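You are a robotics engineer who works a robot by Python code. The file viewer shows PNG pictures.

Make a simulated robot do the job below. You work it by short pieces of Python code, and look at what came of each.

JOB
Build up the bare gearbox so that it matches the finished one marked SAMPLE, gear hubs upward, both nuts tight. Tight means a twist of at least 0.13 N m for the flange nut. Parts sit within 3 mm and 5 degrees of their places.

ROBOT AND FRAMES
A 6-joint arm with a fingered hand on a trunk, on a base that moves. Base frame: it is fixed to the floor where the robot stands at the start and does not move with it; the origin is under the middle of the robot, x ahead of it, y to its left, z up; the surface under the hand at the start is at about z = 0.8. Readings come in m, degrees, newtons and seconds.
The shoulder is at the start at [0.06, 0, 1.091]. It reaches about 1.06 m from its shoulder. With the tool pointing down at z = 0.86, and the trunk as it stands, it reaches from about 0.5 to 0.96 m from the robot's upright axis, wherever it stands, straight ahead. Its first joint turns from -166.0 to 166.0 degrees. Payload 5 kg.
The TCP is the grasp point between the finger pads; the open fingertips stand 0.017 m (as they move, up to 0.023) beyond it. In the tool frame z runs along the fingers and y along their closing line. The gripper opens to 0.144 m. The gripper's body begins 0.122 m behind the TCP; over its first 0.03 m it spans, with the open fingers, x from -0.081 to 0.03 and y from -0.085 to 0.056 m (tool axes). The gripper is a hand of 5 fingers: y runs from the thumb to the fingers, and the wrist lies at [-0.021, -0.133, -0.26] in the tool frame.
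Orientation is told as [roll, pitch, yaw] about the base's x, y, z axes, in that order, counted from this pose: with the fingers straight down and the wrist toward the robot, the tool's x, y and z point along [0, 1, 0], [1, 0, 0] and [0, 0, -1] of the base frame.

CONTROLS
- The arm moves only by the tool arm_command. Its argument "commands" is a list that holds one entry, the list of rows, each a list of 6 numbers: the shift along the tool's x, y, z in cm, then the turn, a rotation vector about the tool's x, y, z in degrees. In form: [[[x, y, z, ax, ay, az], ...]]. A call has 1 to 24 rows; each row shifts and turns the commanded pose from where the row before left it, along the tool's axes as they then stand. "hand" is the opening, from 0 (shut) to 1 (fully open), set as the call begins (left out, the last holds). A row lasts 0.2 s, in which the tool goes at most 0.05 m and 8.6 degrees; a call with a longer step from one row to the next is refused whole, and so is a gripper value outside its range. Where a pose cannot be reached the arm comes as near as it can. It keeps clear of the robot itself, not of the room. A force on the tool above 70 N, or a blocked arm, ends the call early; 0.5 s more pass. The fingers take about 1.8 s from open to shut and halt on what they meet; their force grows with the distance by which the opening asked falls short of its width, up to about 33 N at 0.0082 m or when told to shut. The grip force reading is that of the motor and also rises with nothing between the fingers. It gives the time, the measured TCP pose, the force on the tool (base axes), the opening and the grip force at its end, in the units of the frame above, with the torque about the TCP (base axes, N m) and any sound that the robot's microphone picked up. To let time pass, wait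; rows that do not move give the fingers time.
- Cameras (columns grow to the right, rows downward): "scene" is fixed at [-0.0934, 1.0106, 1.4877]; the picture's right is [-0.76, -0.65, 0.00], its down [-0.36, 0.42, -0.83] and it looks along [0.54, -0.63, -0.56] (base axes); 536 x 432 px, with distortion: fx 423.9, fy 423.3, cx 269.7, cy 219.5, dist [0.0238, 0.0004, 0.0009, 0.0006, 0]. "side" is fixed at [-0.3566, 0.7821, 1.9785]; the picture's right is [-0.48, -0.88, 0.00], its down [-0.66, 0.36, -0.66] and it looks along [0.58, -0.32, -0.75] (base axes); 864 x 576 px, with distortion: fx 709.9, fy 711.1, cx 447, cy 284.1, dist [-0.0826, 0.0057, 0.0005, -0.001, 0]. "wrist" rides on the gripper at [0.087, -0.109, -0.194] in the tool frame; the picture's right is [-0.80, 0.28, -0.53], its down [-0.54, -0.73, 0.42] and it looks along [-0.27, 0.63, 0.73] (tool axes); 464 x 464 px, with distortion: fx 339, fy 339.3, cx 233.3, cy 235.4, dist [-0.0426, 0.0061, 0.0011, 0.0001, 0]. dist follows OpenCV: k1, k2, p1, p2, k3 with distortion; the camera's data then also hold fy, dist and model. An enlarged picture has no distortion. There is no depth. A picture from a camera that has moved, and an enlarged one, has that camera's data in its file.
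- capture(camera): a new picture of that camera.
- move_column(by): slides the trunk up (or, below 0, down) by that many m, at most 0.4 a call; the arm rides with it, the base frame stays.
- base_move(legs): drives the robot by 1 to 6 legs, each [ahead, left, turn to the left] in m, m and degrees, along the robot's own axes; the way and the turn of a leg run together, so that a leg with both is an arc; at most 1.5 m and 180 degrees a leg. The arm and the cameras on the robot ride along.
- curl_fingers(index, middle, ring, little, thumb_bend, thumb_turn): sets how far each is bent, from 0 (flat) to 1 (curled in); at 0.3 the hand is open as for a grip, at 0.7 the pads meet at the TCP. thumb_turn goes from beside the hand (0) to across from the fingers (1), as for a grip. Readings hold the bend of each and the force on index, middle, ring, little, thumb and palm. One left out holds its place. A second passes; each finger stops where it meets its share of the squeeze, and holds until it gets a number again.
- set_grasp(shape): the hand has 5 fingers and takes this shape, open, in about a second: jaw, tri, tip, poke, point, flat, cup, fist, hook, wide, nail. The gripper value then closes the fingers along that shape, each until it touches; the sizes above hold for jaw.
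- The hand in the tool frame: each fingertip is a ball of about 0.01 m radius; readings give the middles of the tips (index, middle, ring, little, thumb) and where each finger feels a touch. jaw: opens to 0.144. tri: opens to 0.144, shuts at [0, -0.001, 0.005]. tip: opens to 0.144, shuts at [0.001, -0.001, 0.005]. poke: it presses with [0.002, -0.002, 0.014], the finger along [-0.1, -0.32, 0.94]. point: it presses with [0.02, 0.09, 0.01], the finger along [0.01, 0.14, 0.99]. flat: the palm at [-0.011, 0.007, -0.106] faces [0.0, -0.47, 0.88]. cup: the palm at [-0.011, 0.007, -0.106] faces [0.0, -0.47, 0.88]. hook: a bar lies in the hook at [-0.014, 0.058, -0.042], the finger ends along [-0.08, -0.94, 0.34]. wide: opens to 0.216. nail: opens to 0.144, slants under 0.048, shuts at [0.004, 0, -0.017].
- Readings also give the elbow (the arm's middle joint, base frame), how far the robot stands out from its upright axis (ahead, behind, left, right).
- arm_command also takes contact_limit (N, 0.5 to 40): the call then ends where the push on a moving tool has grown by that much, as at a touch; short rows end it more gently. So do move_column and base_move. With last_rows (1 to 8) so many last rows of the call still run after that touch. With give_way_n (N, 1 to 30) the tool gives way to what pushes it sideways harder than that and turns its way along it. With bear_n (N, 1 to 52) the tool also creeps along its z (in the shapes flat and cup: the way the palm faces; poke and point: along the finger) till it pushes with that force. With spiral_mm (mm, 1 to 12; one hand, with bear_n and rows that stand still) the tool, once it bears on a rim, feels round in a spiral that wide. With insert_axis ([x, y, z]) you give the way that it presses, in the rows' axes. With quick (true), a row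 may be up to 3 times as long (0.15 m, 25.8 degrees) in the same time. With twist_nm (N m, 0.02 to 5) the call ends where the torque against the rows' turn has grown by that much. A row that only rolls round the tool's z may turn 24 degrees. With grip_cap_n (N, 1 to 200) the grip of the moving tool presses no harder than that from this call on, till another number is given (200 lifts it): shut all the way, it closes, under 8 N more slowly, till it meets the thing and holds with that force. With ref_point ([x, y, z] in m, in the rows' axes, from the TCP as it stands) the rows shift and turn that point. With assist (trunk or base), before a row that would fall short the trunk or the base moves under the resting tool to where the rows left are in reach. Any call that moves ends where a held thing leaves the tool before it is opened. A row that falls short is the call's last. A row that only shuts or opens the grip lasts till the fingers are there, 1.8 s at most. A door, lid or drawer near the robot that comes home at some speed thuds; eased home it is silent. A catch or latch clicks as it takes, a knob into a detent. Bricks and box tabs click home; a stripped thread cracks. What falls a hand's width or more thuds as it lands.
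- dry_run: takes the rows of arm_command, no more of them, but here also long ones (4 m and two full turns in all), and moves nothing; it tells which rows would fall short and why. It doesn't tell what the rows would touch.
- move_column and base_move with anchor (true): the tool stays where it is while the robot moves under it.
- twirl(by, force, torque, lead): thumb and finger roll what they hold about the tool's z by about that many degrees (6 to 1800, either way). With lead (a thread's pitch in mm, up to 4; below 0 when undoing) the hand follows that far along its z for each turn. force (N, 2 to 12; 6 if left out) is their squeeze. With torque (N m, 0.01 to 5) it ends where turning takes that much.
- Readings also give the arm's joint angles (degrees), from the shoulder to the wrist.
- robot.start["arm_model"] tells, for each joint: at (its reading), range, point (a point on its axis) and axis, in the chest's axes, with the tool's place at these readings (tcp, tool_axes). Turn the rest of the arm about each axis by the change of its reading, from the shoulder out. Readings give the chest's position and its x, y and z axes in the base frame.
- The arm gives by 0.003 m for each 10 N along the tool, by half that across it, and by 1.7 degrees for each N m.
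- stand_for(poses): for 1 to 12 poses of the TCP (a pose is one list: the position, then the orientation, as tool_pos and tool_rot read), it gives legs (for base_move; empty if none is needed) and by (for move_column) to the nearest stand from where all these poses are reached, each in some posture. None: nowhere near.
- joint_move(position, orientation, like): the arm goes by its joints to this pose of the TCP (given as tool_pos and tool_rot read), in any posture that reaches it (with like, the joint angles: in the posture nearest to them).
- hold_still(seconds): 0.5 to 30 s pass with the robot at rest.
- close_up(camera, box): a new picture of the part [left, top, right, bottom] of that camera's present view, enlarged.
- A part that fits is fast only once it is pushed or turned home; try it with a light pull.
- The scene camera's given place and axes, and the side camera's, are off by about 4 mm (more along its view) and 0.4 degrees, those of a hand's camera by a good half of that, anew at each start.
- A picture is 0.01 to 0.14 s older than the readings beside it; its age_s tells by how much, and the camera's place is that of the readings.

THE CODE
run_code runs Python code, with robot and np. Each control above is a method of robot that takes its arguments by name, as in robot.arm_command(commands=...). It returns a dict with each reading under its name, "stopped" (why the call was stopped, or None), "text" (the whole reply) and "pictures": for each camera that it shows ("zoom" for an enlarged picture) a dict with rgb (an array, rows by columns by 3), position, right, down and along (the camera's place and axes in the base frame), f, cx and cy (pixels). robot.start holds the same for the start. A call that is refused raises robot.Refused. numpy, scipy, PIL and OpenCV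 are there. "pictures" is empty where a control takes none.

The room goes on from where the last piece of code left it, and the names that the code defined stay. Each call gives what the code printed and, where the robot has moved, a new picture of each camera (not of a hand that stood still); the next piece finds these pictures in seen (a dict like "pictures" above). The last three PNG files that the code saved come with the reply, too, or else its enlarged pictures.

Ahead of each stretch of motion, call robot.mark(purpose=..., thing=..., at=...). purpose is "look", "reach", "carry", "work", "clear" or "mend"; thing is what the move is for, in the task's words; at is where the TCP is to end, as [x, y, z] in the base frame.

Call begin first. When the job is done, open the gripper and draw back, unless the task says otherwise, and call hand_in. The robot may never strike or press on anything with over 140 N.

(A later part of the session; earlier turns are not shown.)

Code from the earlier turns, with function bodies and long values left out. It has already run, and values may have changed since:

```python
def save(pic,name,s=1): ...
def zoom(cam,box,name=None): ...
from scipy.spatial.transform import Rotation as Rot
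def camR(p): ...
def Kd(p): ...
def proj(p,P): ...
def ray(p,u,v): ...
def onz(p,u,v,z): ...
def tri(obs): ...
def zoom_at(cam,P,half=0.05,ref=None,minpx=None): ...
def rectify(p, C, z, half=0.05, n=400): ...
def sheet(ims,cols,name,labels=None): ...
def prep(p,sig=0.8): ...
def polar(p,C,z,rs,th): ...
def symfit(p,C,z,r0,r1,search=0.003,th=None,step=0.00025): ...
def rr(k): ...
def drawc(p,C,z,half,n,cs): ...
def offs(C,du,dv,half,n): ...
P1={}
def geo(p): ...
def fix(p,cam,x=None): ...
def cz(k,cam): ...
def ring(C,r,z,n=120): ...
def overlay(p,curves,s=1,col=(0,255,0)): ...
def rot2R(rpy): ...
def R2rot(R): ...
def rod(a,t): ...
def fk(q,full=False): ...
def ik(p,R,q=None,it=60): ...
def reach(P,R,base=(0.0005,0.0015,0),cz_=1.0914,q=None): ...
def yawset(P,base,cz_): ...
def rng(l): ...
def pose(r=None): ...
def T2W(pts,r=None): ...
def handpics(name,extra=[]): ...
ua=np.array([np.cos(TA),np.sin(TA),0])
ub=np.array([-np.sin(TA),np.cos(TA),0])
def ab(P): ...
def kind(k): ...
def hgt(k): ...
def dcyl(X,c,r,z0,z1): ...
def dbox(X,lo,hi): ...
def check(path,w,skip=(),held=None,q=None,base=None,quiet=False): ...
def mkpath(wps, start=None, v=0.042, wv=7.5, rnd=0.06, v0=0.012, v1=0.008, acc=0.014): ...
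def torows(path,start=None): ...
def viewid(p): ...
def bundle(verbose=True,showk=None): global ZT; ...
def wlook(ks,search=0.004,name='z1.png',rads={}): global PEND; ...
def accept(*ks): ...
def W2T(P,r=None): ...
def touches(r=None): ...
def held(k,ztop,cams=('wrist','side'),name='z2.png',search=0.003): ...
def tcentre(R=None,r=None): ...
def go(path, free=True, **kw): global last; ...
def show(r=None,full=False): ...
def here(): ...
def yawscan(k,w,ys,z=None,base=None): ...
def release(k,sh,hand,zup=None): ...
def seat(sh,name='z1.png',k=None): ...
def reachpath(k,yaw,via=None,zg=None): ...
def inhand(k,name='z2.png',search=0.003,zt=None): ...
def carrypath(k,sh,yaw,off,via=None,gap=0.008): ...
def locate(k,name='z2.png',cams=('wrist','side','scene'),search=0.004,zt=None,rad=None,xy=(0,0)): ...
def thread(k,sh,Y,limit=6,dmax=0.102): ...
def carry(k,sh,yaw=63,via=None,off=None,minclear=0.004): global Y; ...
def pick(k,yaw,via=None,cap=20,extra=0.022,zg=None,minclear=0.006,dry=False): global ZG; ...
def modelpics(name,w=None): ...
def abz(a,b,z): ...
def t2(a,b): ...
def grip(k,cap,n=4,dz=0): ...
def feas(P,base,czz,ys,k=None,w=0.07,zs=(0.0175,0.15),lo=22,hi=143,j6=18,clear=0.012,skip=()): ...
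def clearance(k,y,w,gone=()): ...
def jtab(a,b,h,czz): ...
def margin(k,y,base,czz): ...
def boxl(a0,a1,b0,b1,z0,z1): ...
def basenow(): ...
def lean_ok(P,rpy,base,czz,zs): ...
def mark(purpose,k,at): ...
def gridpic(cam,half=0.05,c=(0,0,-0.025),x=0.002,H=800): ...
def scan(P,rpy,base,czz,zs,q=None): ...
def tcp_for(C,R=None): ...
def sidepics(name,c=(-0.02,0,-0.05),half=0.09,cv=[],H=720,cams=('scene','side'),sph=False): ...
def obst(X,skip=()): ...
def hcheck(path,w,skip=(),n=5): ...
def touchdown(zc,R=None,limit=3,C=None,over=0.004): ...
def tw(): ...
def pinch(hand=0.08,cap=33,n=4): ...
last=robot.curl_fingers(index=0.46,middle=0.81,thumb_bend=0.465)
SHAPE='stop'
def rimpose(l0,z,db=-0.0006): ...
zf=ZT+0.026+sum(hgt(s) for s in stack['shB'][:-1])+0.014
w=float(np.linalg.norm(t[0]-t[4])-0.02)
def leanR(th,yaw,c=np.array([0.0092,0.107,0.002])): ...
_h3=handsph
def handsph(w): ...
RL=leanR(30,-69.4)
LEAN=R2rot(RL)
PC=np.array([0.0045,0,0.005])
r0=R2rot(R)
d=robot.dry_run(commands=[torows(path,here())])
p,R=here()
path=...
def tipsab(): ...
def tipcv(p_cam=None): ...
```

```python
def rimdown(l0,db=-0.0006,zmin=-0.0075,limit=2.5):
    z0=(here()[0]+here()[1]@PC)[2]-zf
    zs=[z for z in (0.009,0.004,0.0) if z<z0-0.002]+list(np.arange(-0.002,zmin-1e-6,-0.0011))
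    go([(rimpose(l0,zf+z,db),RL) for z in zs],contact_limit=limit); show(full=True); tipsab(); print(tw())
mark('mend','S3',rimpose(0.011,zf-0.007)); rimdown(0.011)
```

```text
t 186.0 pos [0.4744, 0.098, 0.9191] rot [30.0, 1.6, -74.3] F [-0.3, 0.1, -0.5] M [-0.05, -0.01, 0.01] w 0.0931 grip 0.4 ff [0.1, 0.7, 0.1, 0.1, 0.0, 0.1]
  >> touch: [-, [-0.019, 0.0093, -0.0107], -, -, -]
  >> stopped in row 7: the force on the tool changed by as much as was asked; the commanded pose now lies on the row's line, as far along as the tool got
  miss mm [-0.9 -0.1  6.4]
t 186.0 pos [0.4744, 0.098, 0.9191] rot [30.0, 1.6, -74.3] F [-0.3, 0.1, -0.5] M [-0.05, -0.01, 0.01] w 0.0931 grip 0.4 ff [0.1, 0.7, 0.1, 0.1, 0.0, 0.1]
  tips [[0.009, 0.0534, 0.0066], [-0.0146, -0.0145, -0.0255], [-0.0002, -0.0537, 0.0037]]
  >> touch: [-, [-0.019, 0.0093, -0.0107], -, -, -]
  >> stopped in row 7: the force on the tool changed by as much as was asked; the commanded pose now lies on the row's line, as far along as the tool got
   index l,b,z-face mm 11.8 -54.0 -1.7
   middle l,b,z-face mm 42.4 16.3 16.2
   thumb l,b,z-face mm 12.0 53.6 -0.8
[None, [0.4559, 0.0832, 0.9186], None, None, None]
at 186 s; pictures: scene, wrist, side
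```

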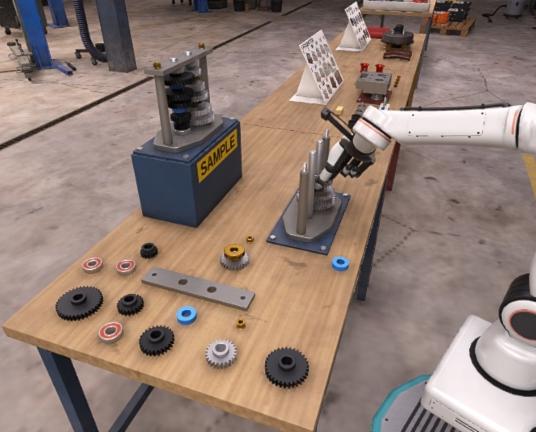

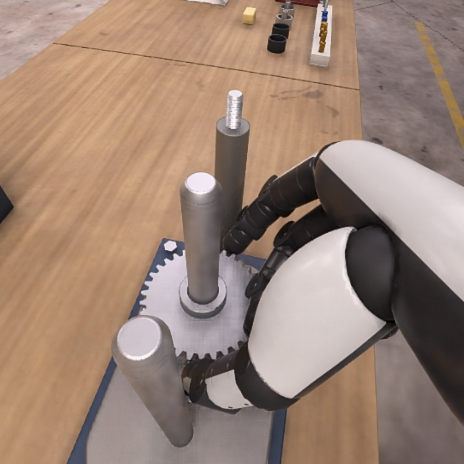

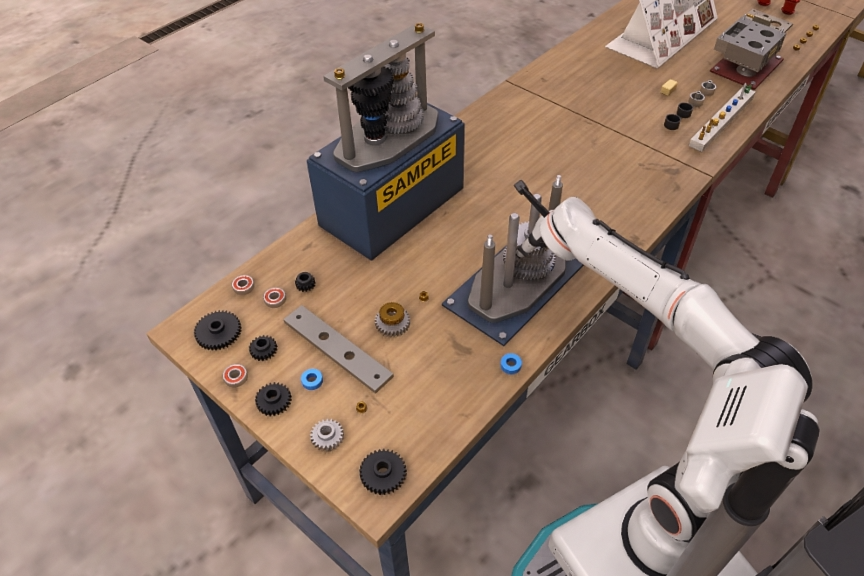

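```python
last=robot.curl_fingers(middle=0.835); show(full=True); MID=last['fingertips'][1]
rimdown(0.011)
```

```text
t 186.9 pos [0.4745, 0.0981, 0.9188] rot [30.0, 1.6, -74.3] F [0.0, 0.0, 0.1] M [0.0, -0.02, -0.02] w 0.0931 grip 0.1 ff [0.0, 0.0, 0.0, 0.0, 0.1, 0.0]
  tips [[0.009, 0.0534, 0.0066], [-0.0133, -0.018, -0.0337], [-0.0002, -0.0537, 0.0037]]
  >> mean force: [-0.1, 0.04, 0.16]
t 188.4 pos [0.4764, 0.0988, 0.914] rot [29.9, 1.6, -73.9] F [-1.1, 0.8, 2.3] M [-0.02, 0.04, -0.02] w 0.0931 grip 1.5 ff [0.1, 2.8, 0.0, 0.1, 0.0, 0.0]
  >> touch: [-, [-0.0179, 0.0057, -0.0136], -, -, -]
  >> stopped in row 5: the force on the tool changed by as much as was asked; the commanded pose now lies on the row's line, as far along as the tool got
  miss mm [1.1 0.7 1.3]
t 188.4 pos [0.4764, 0.0988, 0.914] rot [29.9, 1.6, -73.9] F [-1.1, 0.8, 2.3] M [-0.02, 0.04, -0.02] w 0.0931 grip 1.5 ff [0.1, 2.8, 0.0, 0.1, 0.0, 0.0]
  tips [[0.009, 0.0534, 0.0066], [-0.0138, -0.0176, -0.0321], [-0.0002, -0.0537, 0.0037]]
  >> touch: [-, [-0.0179, 0.0057, -0.0136], -, -, -]
  >> stopped in row 5: the force on the tool changed by as much as was asked; the commanded pose now lies on the row's line, as far along as the tool got
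   index l,b,z-face mm 9.2 -53.9 -6.8
   middle l,b,z-face mm 42.6 19.3 17.3
   thumb l,b,z-face mm 10.2 53.7 -5.9
[None, [0.4566, 0.0871, 0.9167], None, None, None]
at 188 s; pictures: scene, wrist, side
```

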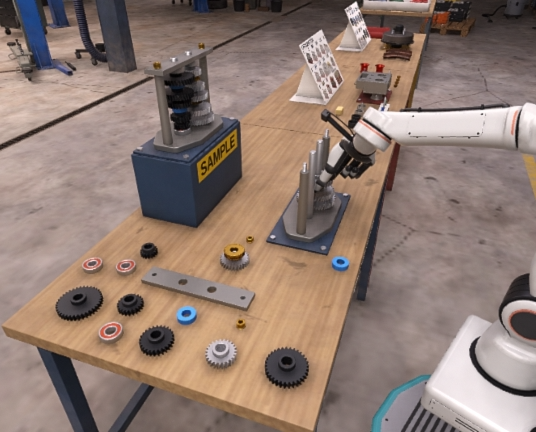

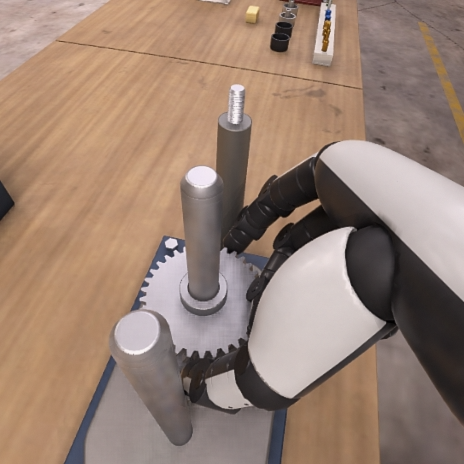

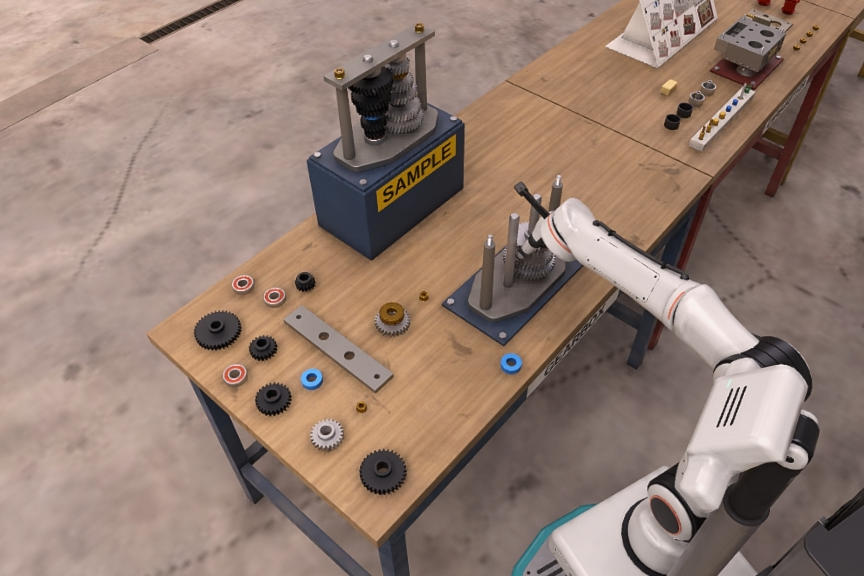

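```python
last=robot.curl_fingers(index=0.68,thumb_bend=0.68); show(full=True); tipsab(); print(tw(),last['bend'])
```

```text
t 189.6 pos [0.4726, 0.1032, 0.9196] rot [30.1, 2.3, -73.5] F [-10.5, 9.9, 8.9] M [0.41, 0.19, 0.1] w 0.0801 grip 16.5 ff [9.7, 0.0, 0.0, 0.0, 23.6, 0.1]
  tips [[0.0142, 0.0529, 0.0099], [-0.0139, -0.018, -0.0329], [-0.0046, -0.0404, 0.0083]]
  >> mean force: [-7.38, 6.06, 6.1]
  >> touch: [[0.0143, 0.0449, 0.0093], -, -, -, [-0.0022, -0.0329, 0.0088]]
   index l,b,z-face mm 4.7 -48.3 -2.1
   middle l,b,z-face mm 45.3 24.8 23.7
   thumb l,b,z-face mm 15.0 46.3 -6.4
[[0.5017, 0.0651, 0.9169], None, None, None, [0.4656, 0.1358, 0.9122]] [0.44, 0.83, 0.95, 0.96, 0.64, 1.0]
at 190 s; pictures: scene, wrist, side
```

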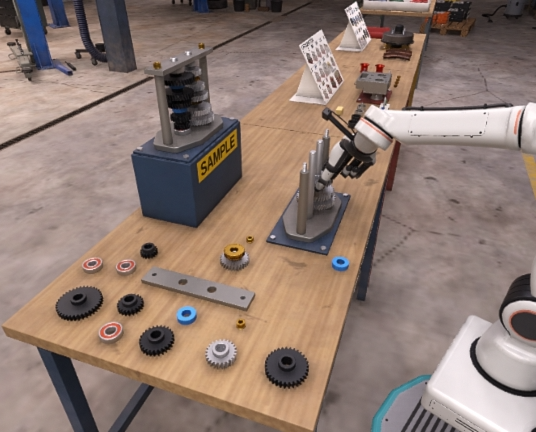

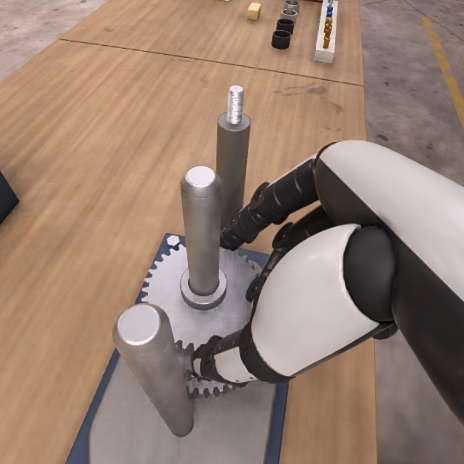

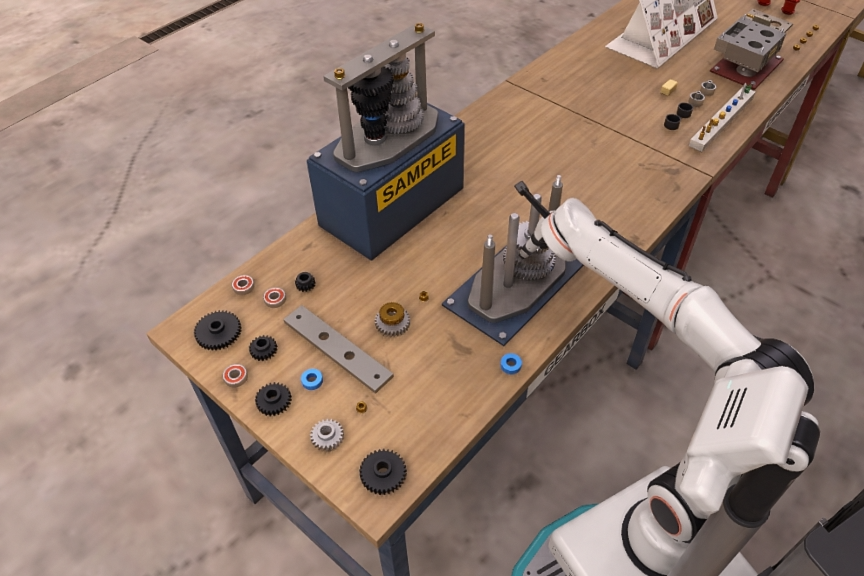

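```python
last=robot.curl_fingers(index=0.455,thumb_bend=0.45); show(full=True); tipsab()
CMD=list(pose()); CV=[1.0]
RL=rot2R([30,0,-69.4]); LEAN=[30,0,-69.4]; p,R=here()
e=tcp_for(np.r_[(P1['shB']-0.05*ua)[:2],zf+0.03])
path=mkpath([(p+[0,0,0.022]-0.006*ua,R2rot(R)),(e,LEAN)],start=here(),v=0.02,wv=4,rnd=0.012,acc=0.006,v0=0.005)
mark('mend','S3',e); go(path)
p,R=here(); go([(p,R)]*2,hand=0.605); print(last['shape'],last['fingertips'],last['bend'])
```

```text
t 190.9 pos [0.4732, 0.0983, 0.9137] rot [29.8, 1.6, -74.6] F [-4.0, 0.3, 1.0] M [-0.02, 0.03, -0.04] w 0.1272 grip 2.7 ff [2.6, 1.5, 0.0, 0.0, 1.0, 0.0]
  tips [[0.0125, 0.0571, 0.0036], [-0.0136, -0.0178, -0.0317], [-0.0056, -0.0842, -0.0008]]
  >> mean force: [-6.24, 2.14, 2.87]
  >> touch: [[0.0196, 0.066, 0.0054], [-0.0161, 0.0056, -0.0136], -, -, [0.0024, -0.0786, 0.0042]]
   index l,b,z-face mm 11.9 -57.2 -2.9
   middle l,b,z-face mm 45.2 20.5 16.8
   thumb l,b,z-face mm 16.9 85.2 -4.1
t 191.6 pos [0.4753, 0.0985, 0.9153] rot [29.9, 1.5, -74.0] F [-0.9, -0.2, -0.6] M [-0.01, 0.01, 0.04] w 0.1259 grip 0.3 ff [0.0, 0.0, 0.0, 0.1, 0.5, 0.0]
  >> touch: [-, -, -, -, [0.0018, -0.0808, 0.0031]]
  >> stopped in row 2: the held thing left the tool; the commanded pose is now the measured one
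  miss mm [ 36.6  14.  -34.9]
t 193.5 pos [0.4755, 0.0984, 0.9155] rot [29.9, 1.4, -74.0] F [-0.7, -0.5, 0.0] M [0.02, -0.04, -0.05] w 0.0868 grip 0.1 ff [0.1, 0.0, 0.0, 0.0, 0.0, 0.0]
  tips [[-0.0001, 0.0547, 0.0061], [-0.0119, -0.005, -0.067], [0.0005, -0.0542, 0.0036]]
  >> mean force: [-1.61, -0.16, -0.05]
  miss mm [ 0.2 -0.1  0.2]
tip [[-0.0001, 0.0547, 0.0061], [-0.0119, -0.005, -0.067], [-0.0358, -0.0103, -0.0781], [-0.0508, -0.0103, -0.0878], [0.0005, -0.0542, 0.0036]] [0.45, 0.93, 0.95, 0.96, 0.46, 1.0]
at 194 s; pictures: scene, wrist, side
```

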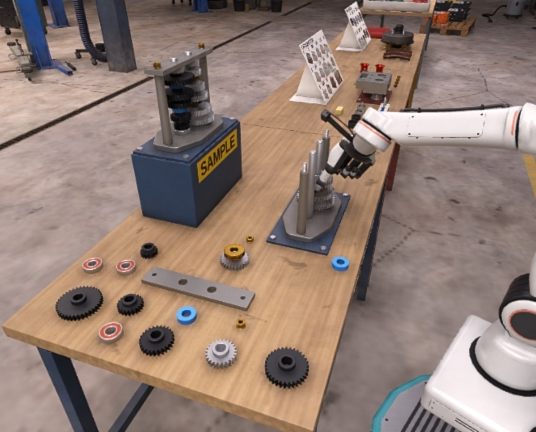

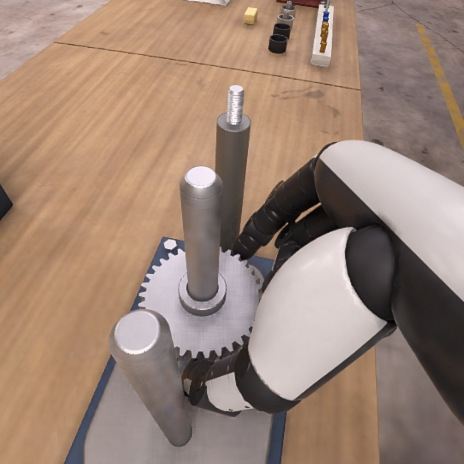

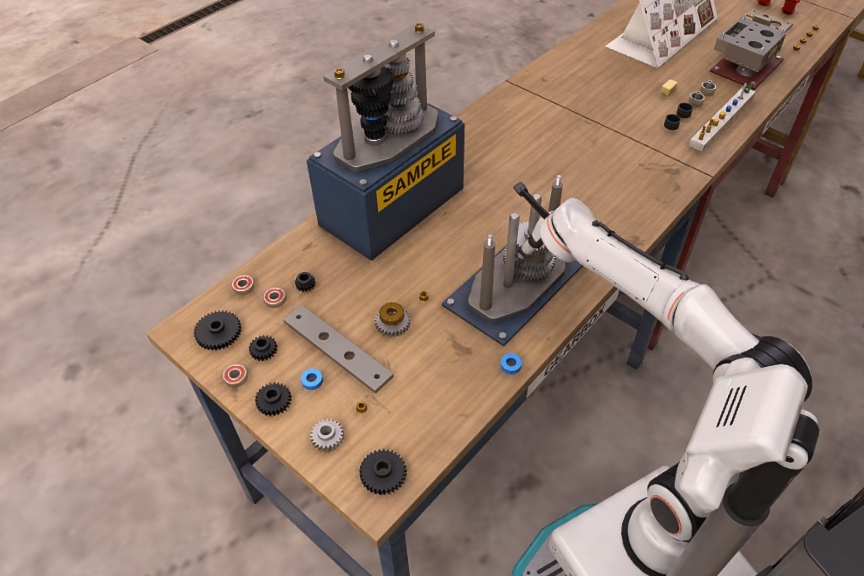

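```python
SHAPE='tip'; PC=np.array([0.0003,0,0.005]); CMD=list(pose()); CV=[1.0]
path=mkpath([(rimpose(0.0095,zf-0.0065),LEAN)],start=here(),v=0.006,wv=2,v0=0.003,v1=0.002,acc=0.002)
hcheck(path,0.087)
mark('mend','S3',path[-1][0]); go(path,contact_limit=4); tipsab()
if not last['stopped']:
    pinch(hand=0.42,cap=33); tipsab()
```

```text
[('postR', (-0.0016, 4, 1)), ('on_S3', (-0.0013, 4, 10)), ('shA', (0.0006, 0, 11)), ('on_brass2', (0.0186, 4, 10)), ('on_S2', (0.021, 0, 0))]
t 194.9 pos [0.4792, 0.0975, 0.915] rot [30.0, -0.1, -69.6] F [-0.8, -0.2, 0.2] M [-0.02, 0.04, 0.03] w 0.0868 grip 0.2 ff [0.0, 0.0, 0.0, 0.0, 0.0, 0.0]
  miss mm [-1.1 -1.9 -0.8]
   index l,b,z-face mm 11.2 -56.7 -8.3
   middle l,b,z-face mm 57.7 3.2 49.0
   thumb l,b,z-face mm 11.5 52.2 -6.1
t 196.8 pos [0.4789, 0.0979, 0.9152] rot [30.0, 0.0, -69.6] F [-1.8, 1.0, -0.1] M [0.06, 0.03, 0.06] w 0.0673 grip 27.2 ff [26.0, 0.0, 0.0, 0.0, 28.0, 0.0]
  tips [[0.0001, 0.0452, 0.0061], [-0.0122, -0.0033, -0.0828], [-0.0006, -0.048, 0.0039]]
  >> mean force: [-1.06, 0.99, 0.26]
  >> touch: [[0.0013, 0.0389, 0.0061], -, -, -, [0.0008, -0.0398, 0.0049]]
  miss mm [-0.8 -0.5 -0.2]
  touch world [[0.4964, 0.0629, 0.9106], None, None, None, [0.468, 0.1363, 0.9114]]
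   index l,b,z-face mm 11.1 -46.8 -8.1
   middle l,b,z-face mm 66.0 1.9 62.7
   thumb l,b,z-face mm 12.5 46.5 -6.6
at 197 s; pictures: scene, wrist, side
```

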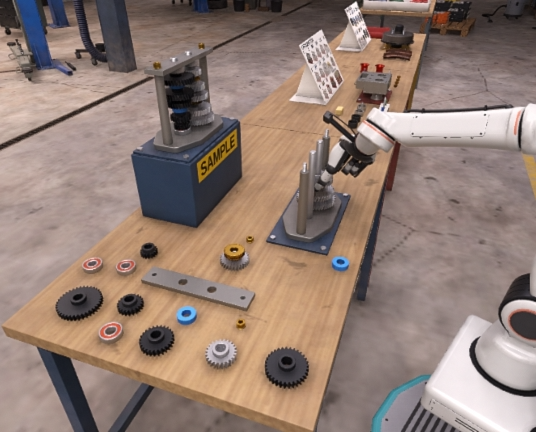

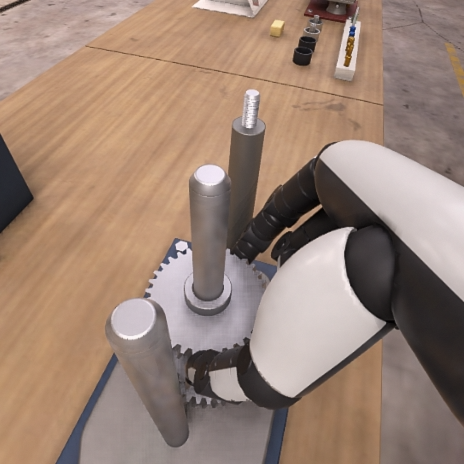

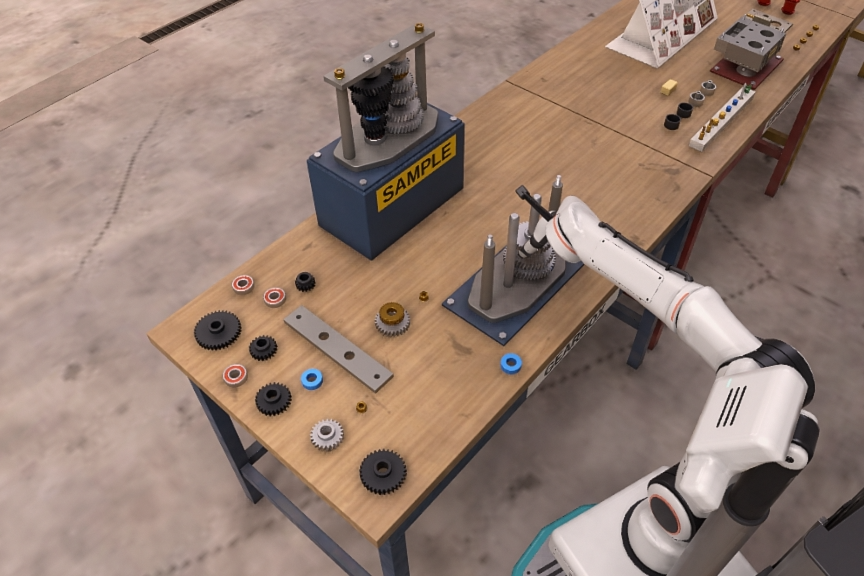

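```python
import inspect
sidepics('z1.png')
print({k:np.round(v,4) for k,v in P1.items()})
```

```text
{'bear1': array([0.7617, 0.6754, 0.8141]), 'bear2': array([0.6927, 0.6268, 0.8141]), 'bear3': array([0.5384, 0.7666, 0.8141]), 'bear4': array([0.3312, 0.1702, 0.8141]), 'brass1': array([0.777 , 0.5634, 0.8145]), 'brass2': array([0.4571, 0.4301, 0.8145]), 'blue1': array([0.4564, 0.6356, 0.8141]), 'blue2': array([0.2968, 0.2727, 0.8141]), 'K1': array([0.701 , 0.5523, 0.8252]), 'K2': array([0.5761, 0.6943, 0.8252]), 'K3': array([0.4503, 0.7185, 0.8252]), 'K4': array([0.2105, 0.5993, 0.8252]), 'K5': array([0.6669, 0.7628, 0.8252]), 'S1': array([0.3019, 0.4241, 0.8253]), 'S2': array([0.6157, 0.4632, 0.8252]), 'S3': array([0.6882, 0.1052, 0.8252]), 'S4': array([0.5106, 0.4326, 0.8251]), 'S5': array([0.3275, 0.6581, 0.8251]), 'nut1': array([0.352 , 0.5765, 0.8123]), 'nut2': array([0.5395, 0.3418, 0.8123]), 'postL': array([0.4384, 0.2474, 1.0315]), 'shA': array([0.4654, 0.1746, 1.0291]), 'shB': array([0.4915, 0.1043, 1.0291]), 'postR': array([0.5186, 0.0314, 1.0315]), 'sA': array([0.8217, 0.3068, 1.2299]), 'sB': array([0.8474, 0.2369, 1.2299]), 'sNL': array([0.7958, 0.3791, 1.2334]), 'sNR': array([0.8767, 0.1631, 1.2334]), 'boltFL': array([0.4935, 0.3007, 0.8141]), 'boltNL': array([0.3622, 0.2517, 0.8141]), 'boltNR': array([ 0.464 , -0.0218,  0.8141]), 'sbFL': array([0.8501, 0.4327, 1.0146]), 'sbNL': array([0.719 , 0.3842, 1.0146]), 'h1': array([0.6132, 0.6012, 0.8124]), 'h2': array([0.5405, 0.5743, 0.8124]), 'h3': array([0.4701, 0.5483, 0.8124]), 'h4': array([0.3974, 0.5215, 0.8124]), 'held0': array([0.4902, 0.104 , 1.0978]), 'S4p': array([0.5106, 0.4326, 0.8251])}
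at 197 s; pictures: z1.png
```

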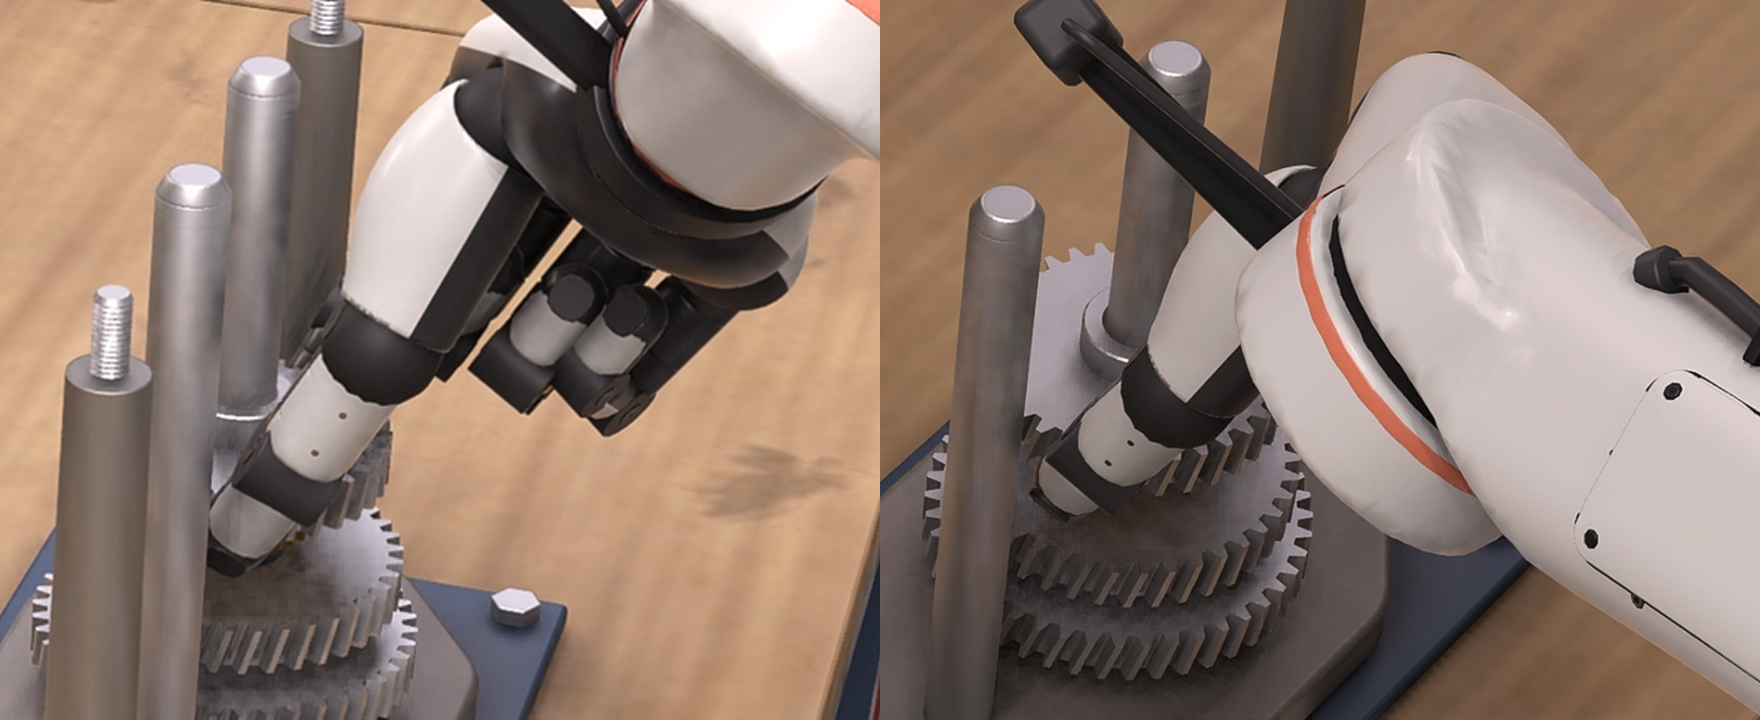

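```python
for cam in ('scene','side','wrist'):
    p=robot.capture(camera=cam)['pictures'][cam]; save(p,'c_'+cam+'.png',1 if cam=='side' else 2)
```

```text
at 197 s; pictures: c_scene.png, c_side.png, c_wrist.png
```

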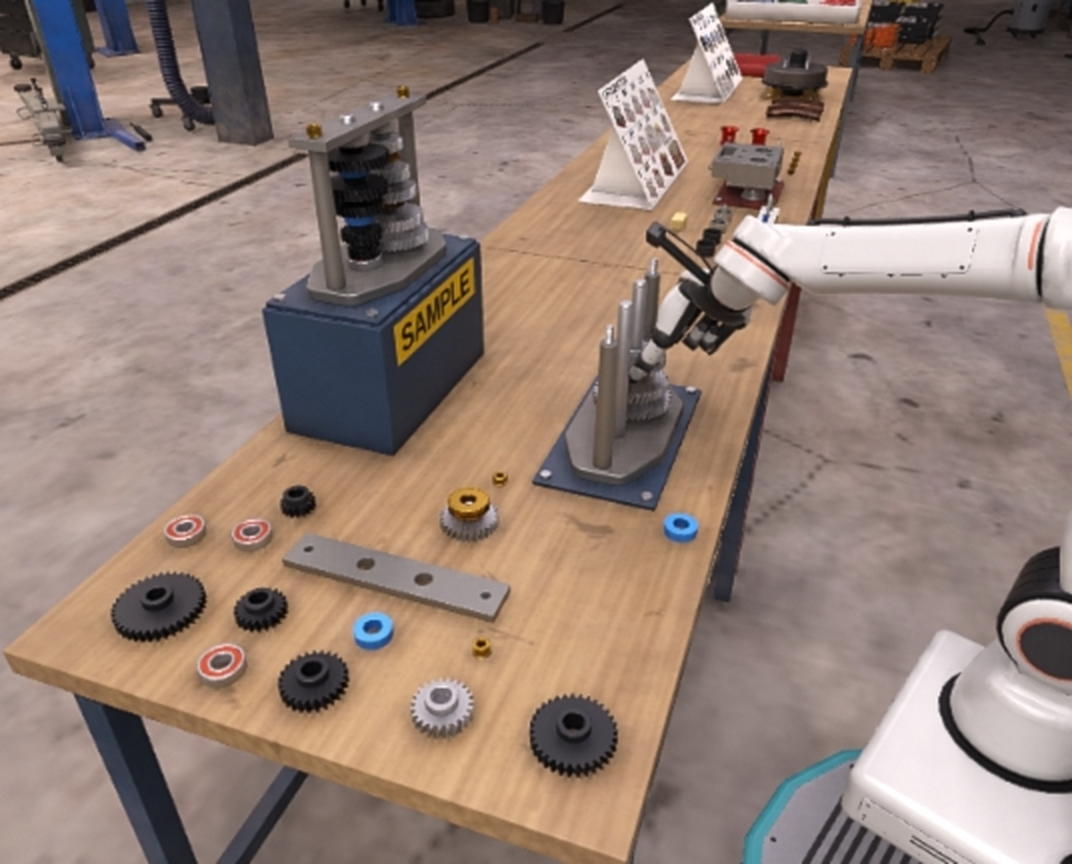

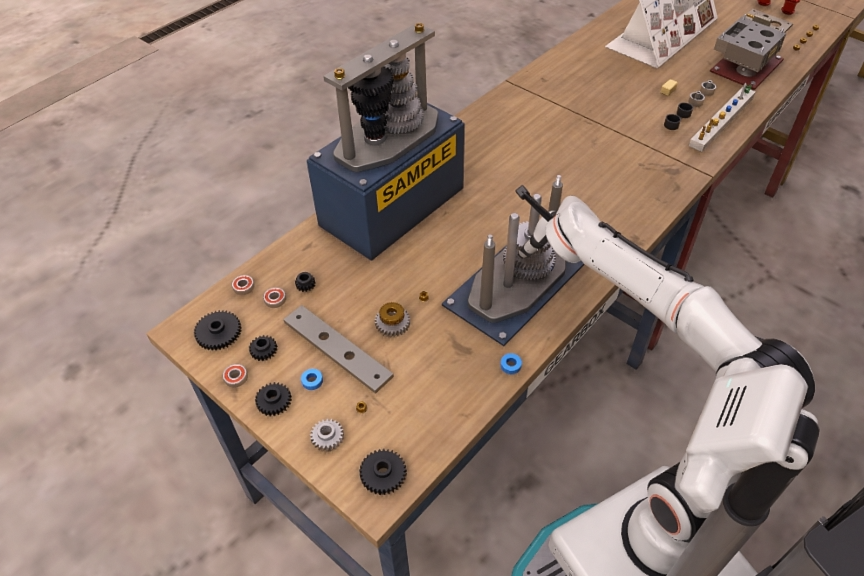

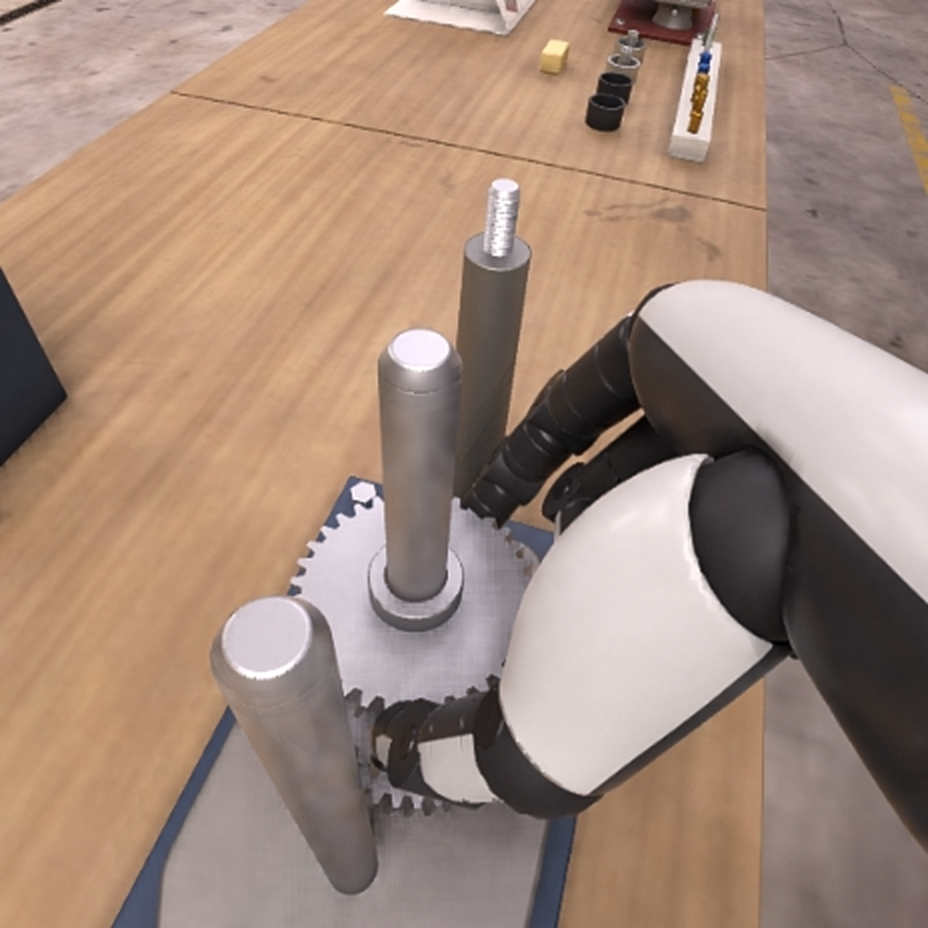

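```python
mark('reach','S3',last['tool_pos'])
last=robot.curl_fingers(middle=0.84); show(full=True); tipsab(); print(last['bend'], last['touch'], tw())
sidepics('z1.png')
```

```text
t 197.7 pos [0.4789, 0.0979, 0.9152] rot [30.0, 0.0, -69.6] F [-1.2, 1.8, 0.7] M [0.05, 0.05, 0.04] w 0.0784 grip 26.8 ff [25.5, 0.0, 0.0, 0.1, 27.3, 0.0]
  tips [[0.0001, 0.0452, 0.0061], [-0.0139, -0.0074, -0.0677], [-0.0006, -0.048, 0.0039]]
  >> mean force: [-1.21, 1.38, 0.15]
  >> touch: [[0.0007, 0.0388, 0.0068], -, -, -, [0.0012, -0.0399, 0.0051]]
   index l,b,z-face mm 11.1 -46.8 -8.1
   middle l,b,z-face mm 59.9 6.0 48.8
   thumb l,b,z-face mm 12.5 46.5 -6.6
[0.5, 0.94, 1.0, 1.0, 0.53, 1.0] [[0.0007, 0.0388, 0.0068], None, None, None, [0.0012, -0.0399, 0.0051]] [[0.4962, 0.0629, 0.9097], None, None, None, [0.4684, 0.1365, 0.9114]]
at 198 s; pictures: scene, wrist, side, z1.png
```

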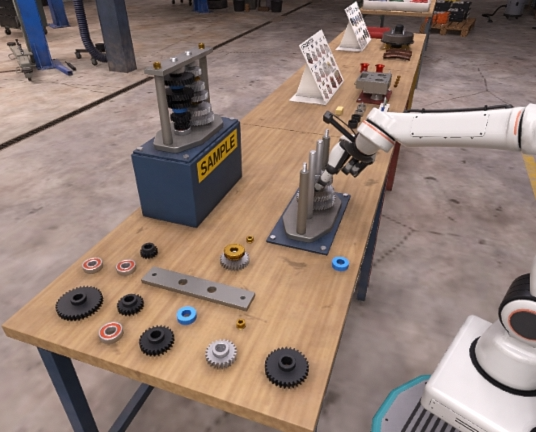

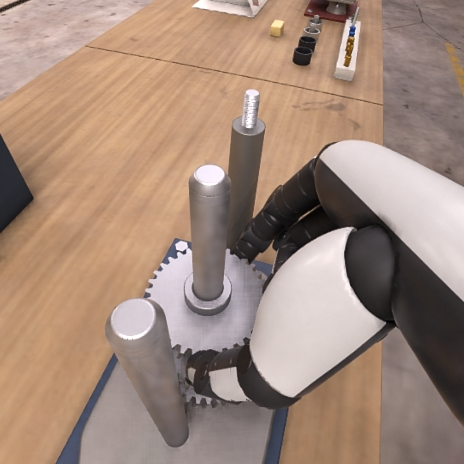

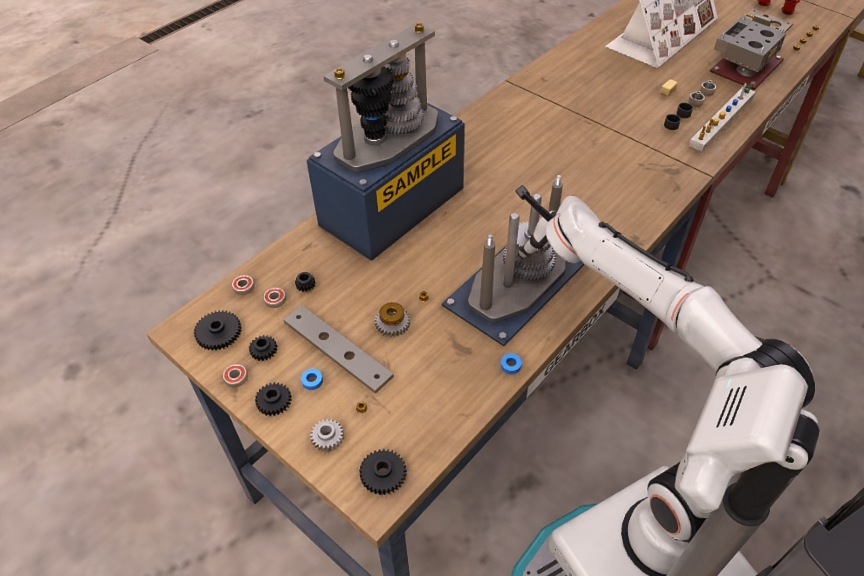

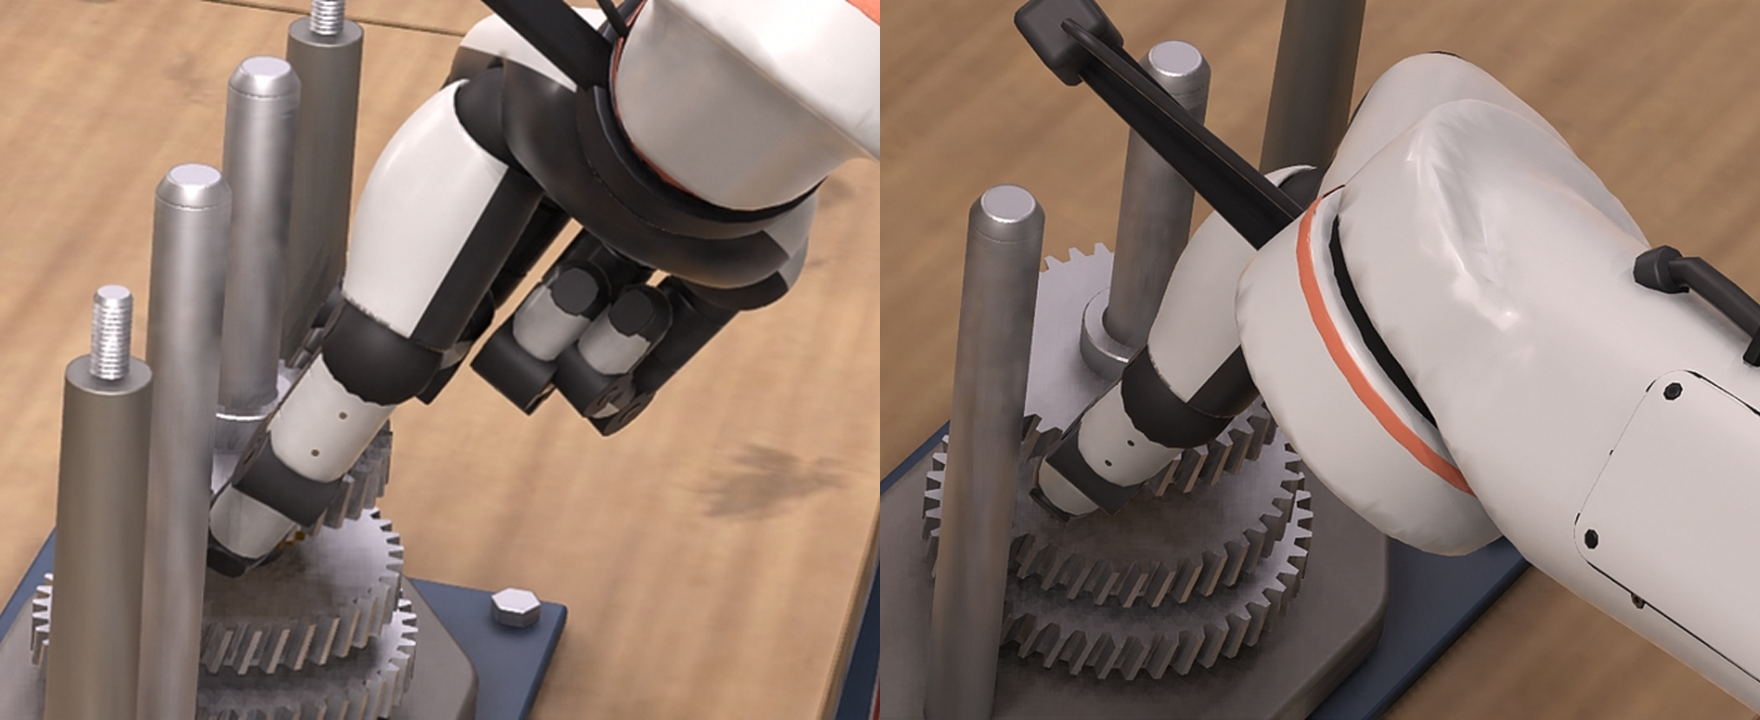

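```python
last=robot.curl_fingers(middle=0.84); show(full=True); tipsab(); print(last['bend'], last['touch'], tw())
```

```text
t 198.6 pos [0.4789, 0.0979, 0.9152] rot [30.0, 0.0, -69.6] F [-1.6, 0.3, 0.2] M [0.04, 0.02, 0.05] w 0.0784 grip 26.7 ff [25.5, 0.0, 0.0, 0.1, 27.2, 0.0]
  tips [[0.0001, 0.0452, 0.0061], [-0.0133, -0.0143, -0.0572], [-0.0006, -0.048, 0.0039]]
  >> mean force: [-1.46, 1.14, 0.34]
  >> touch: [[0.0006, 0.0396, 0.0066], -, -, -, [0.0012, -0.0404, 0.0053]]
   index l,b,z-face mm 11.1 -46.8 -8.1
   middle l,b,z-face mm 54.1 12.9 40.0
   thumb l,b,z-face mm 12.5 46.5 -6.6
[0.5, 0.9, 1.0, 1.0, 0.53, 1.0] [[0.0006, 0.0396, 0.0066], None, None, None, [0.0012, -0.0404, 0.0053]] [[0.4963, 0.0621, 0.9098], None, None, None, [0.4683, 0.1371, 0.9112]]
at 199 s; pictures: scene, wrist, side
```

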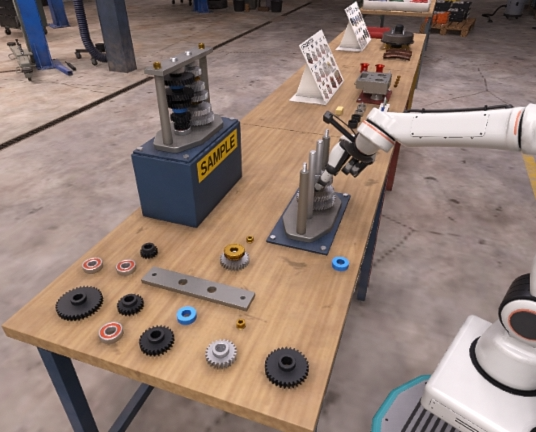

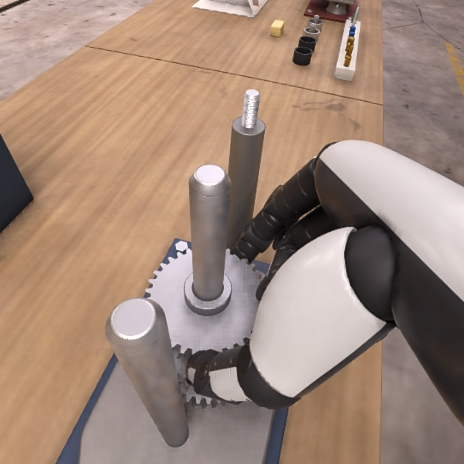

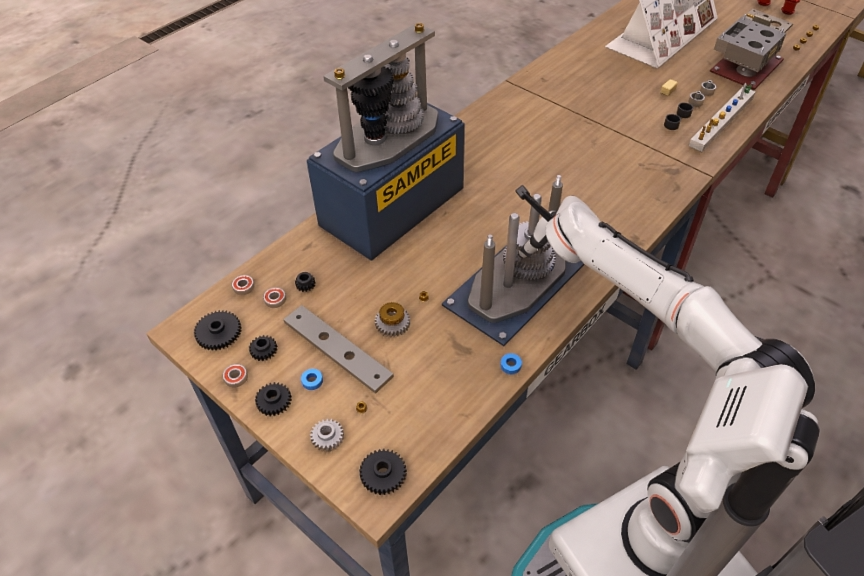

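```python
last=robot.hold_still(seconds=0.6); print(last['bend']); 
for i in range(3):
    if last['bend'][1]<=0.845 or last['finger forces'][1]>0.5: break
    last=robot.curl_fingers(middle=0.84); print(last['bend'],last['finger forces'])
show(full=True); tipsab(); print(last['bend'], last['touch'], tw())
```

```text
[0.5, 0.89, 1.0, 1.0, 0.53, 1.0]
[0.5, 0.86, 1.0, 1.0, 0.53, 1.0] [25.5, 0.0, 0.0, 0.1, 27.3, 0.0]
[0.5, 0.84, 1.0, 1.0, 0.53, 1.0] [25.5, 0.1, 0.1, 0.0, 27.2, 0.0]
t 201.0 pos [0.4789, 0.0979, 0.9152] rot [30.0, 0.0, -69.6] F [-1.8, 1.6, 0.1] M [0.05, 0.0, 0.06] w 0.0784 grip 26.4 ff [25.5, 0.1, 0.1, 0.0, 27.2, 0.0]
  tips [[0.0001, 0.0452, 0.0061], [-0.0126, -0.0182, -0.0373], [-0.0006, -0.048, 0.0039]]
  >> mean force: [-1.6, 0.93, 0.09]
  >> touch: [[0.0006, 0.039, 0.0061], -, -, -, [0.0003, -0.0403, 0.0045]]
   index l,b,z-face mm 11.1 -46.8 -8.1
   middle l,b,z-face mm 43.6 16.8 23.1
   thumb l,b,z-face mm 12.5 46.5 -6.6
[0.5, 0.84, 1.0, 1.0, 0.53, 1.0] [[0.0006, 0.039, 0.0061], None, None, None, [0.0003, -0.0403, 0.0045]] [[0.4958, 0.0626, 0.9102], None, None, None, [0.4672, 0.1365, 0.9115]]
at 201 s; pictures: scene, wrist, side
```

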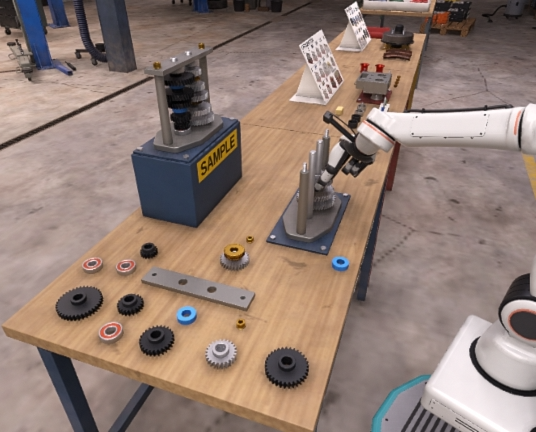

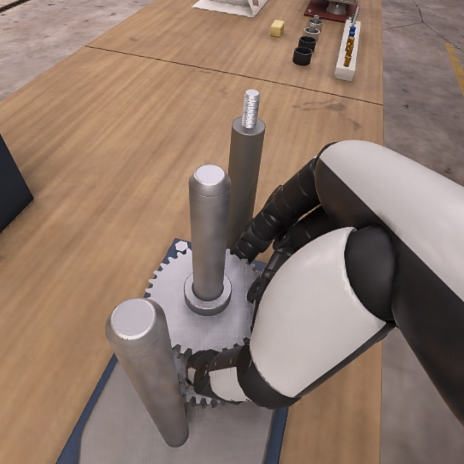

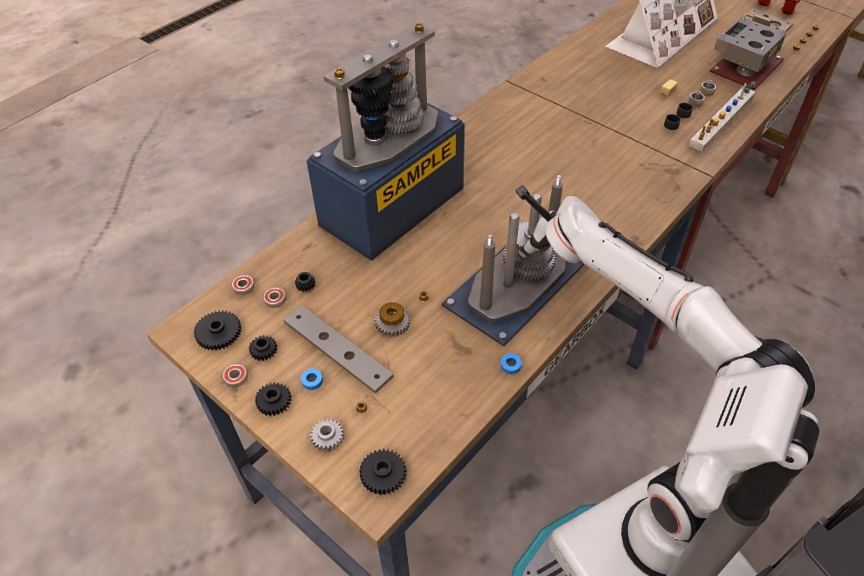

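```python
sidepics('z1.png',c=(-0.015,0,-0.02),half=0.05,cams=('scene','side','wrist'),H=600)
```

```text
at 201 s; pictures: none, as the robot has not moved
```

View z1.png

```text
The path z1.png is not an absolute path, it should start with `/`. Maybe you meant /z1.png?
```

```python
import os; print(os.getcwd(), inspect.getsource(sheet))
sidepics('z3.png',c=(-0.015,0,-0.02),half=0.05,cams=('scene','wrist'),H=640)
```

```text
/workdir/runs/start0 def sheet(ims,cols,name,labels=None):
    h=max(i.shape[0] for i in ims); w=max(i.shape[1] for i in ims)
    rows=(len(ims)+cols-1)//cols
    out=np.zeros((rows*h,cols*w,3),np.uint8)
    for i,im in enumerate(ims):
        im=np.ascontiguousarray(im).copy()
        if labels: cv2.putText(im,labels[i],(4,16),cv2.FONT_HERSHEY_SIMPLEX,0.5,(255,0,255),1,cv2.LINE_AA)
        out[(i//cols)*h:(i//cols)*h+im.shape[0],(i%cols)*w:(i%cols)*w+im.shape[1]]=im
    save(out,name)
at 201 s; pictures: z3.png
```

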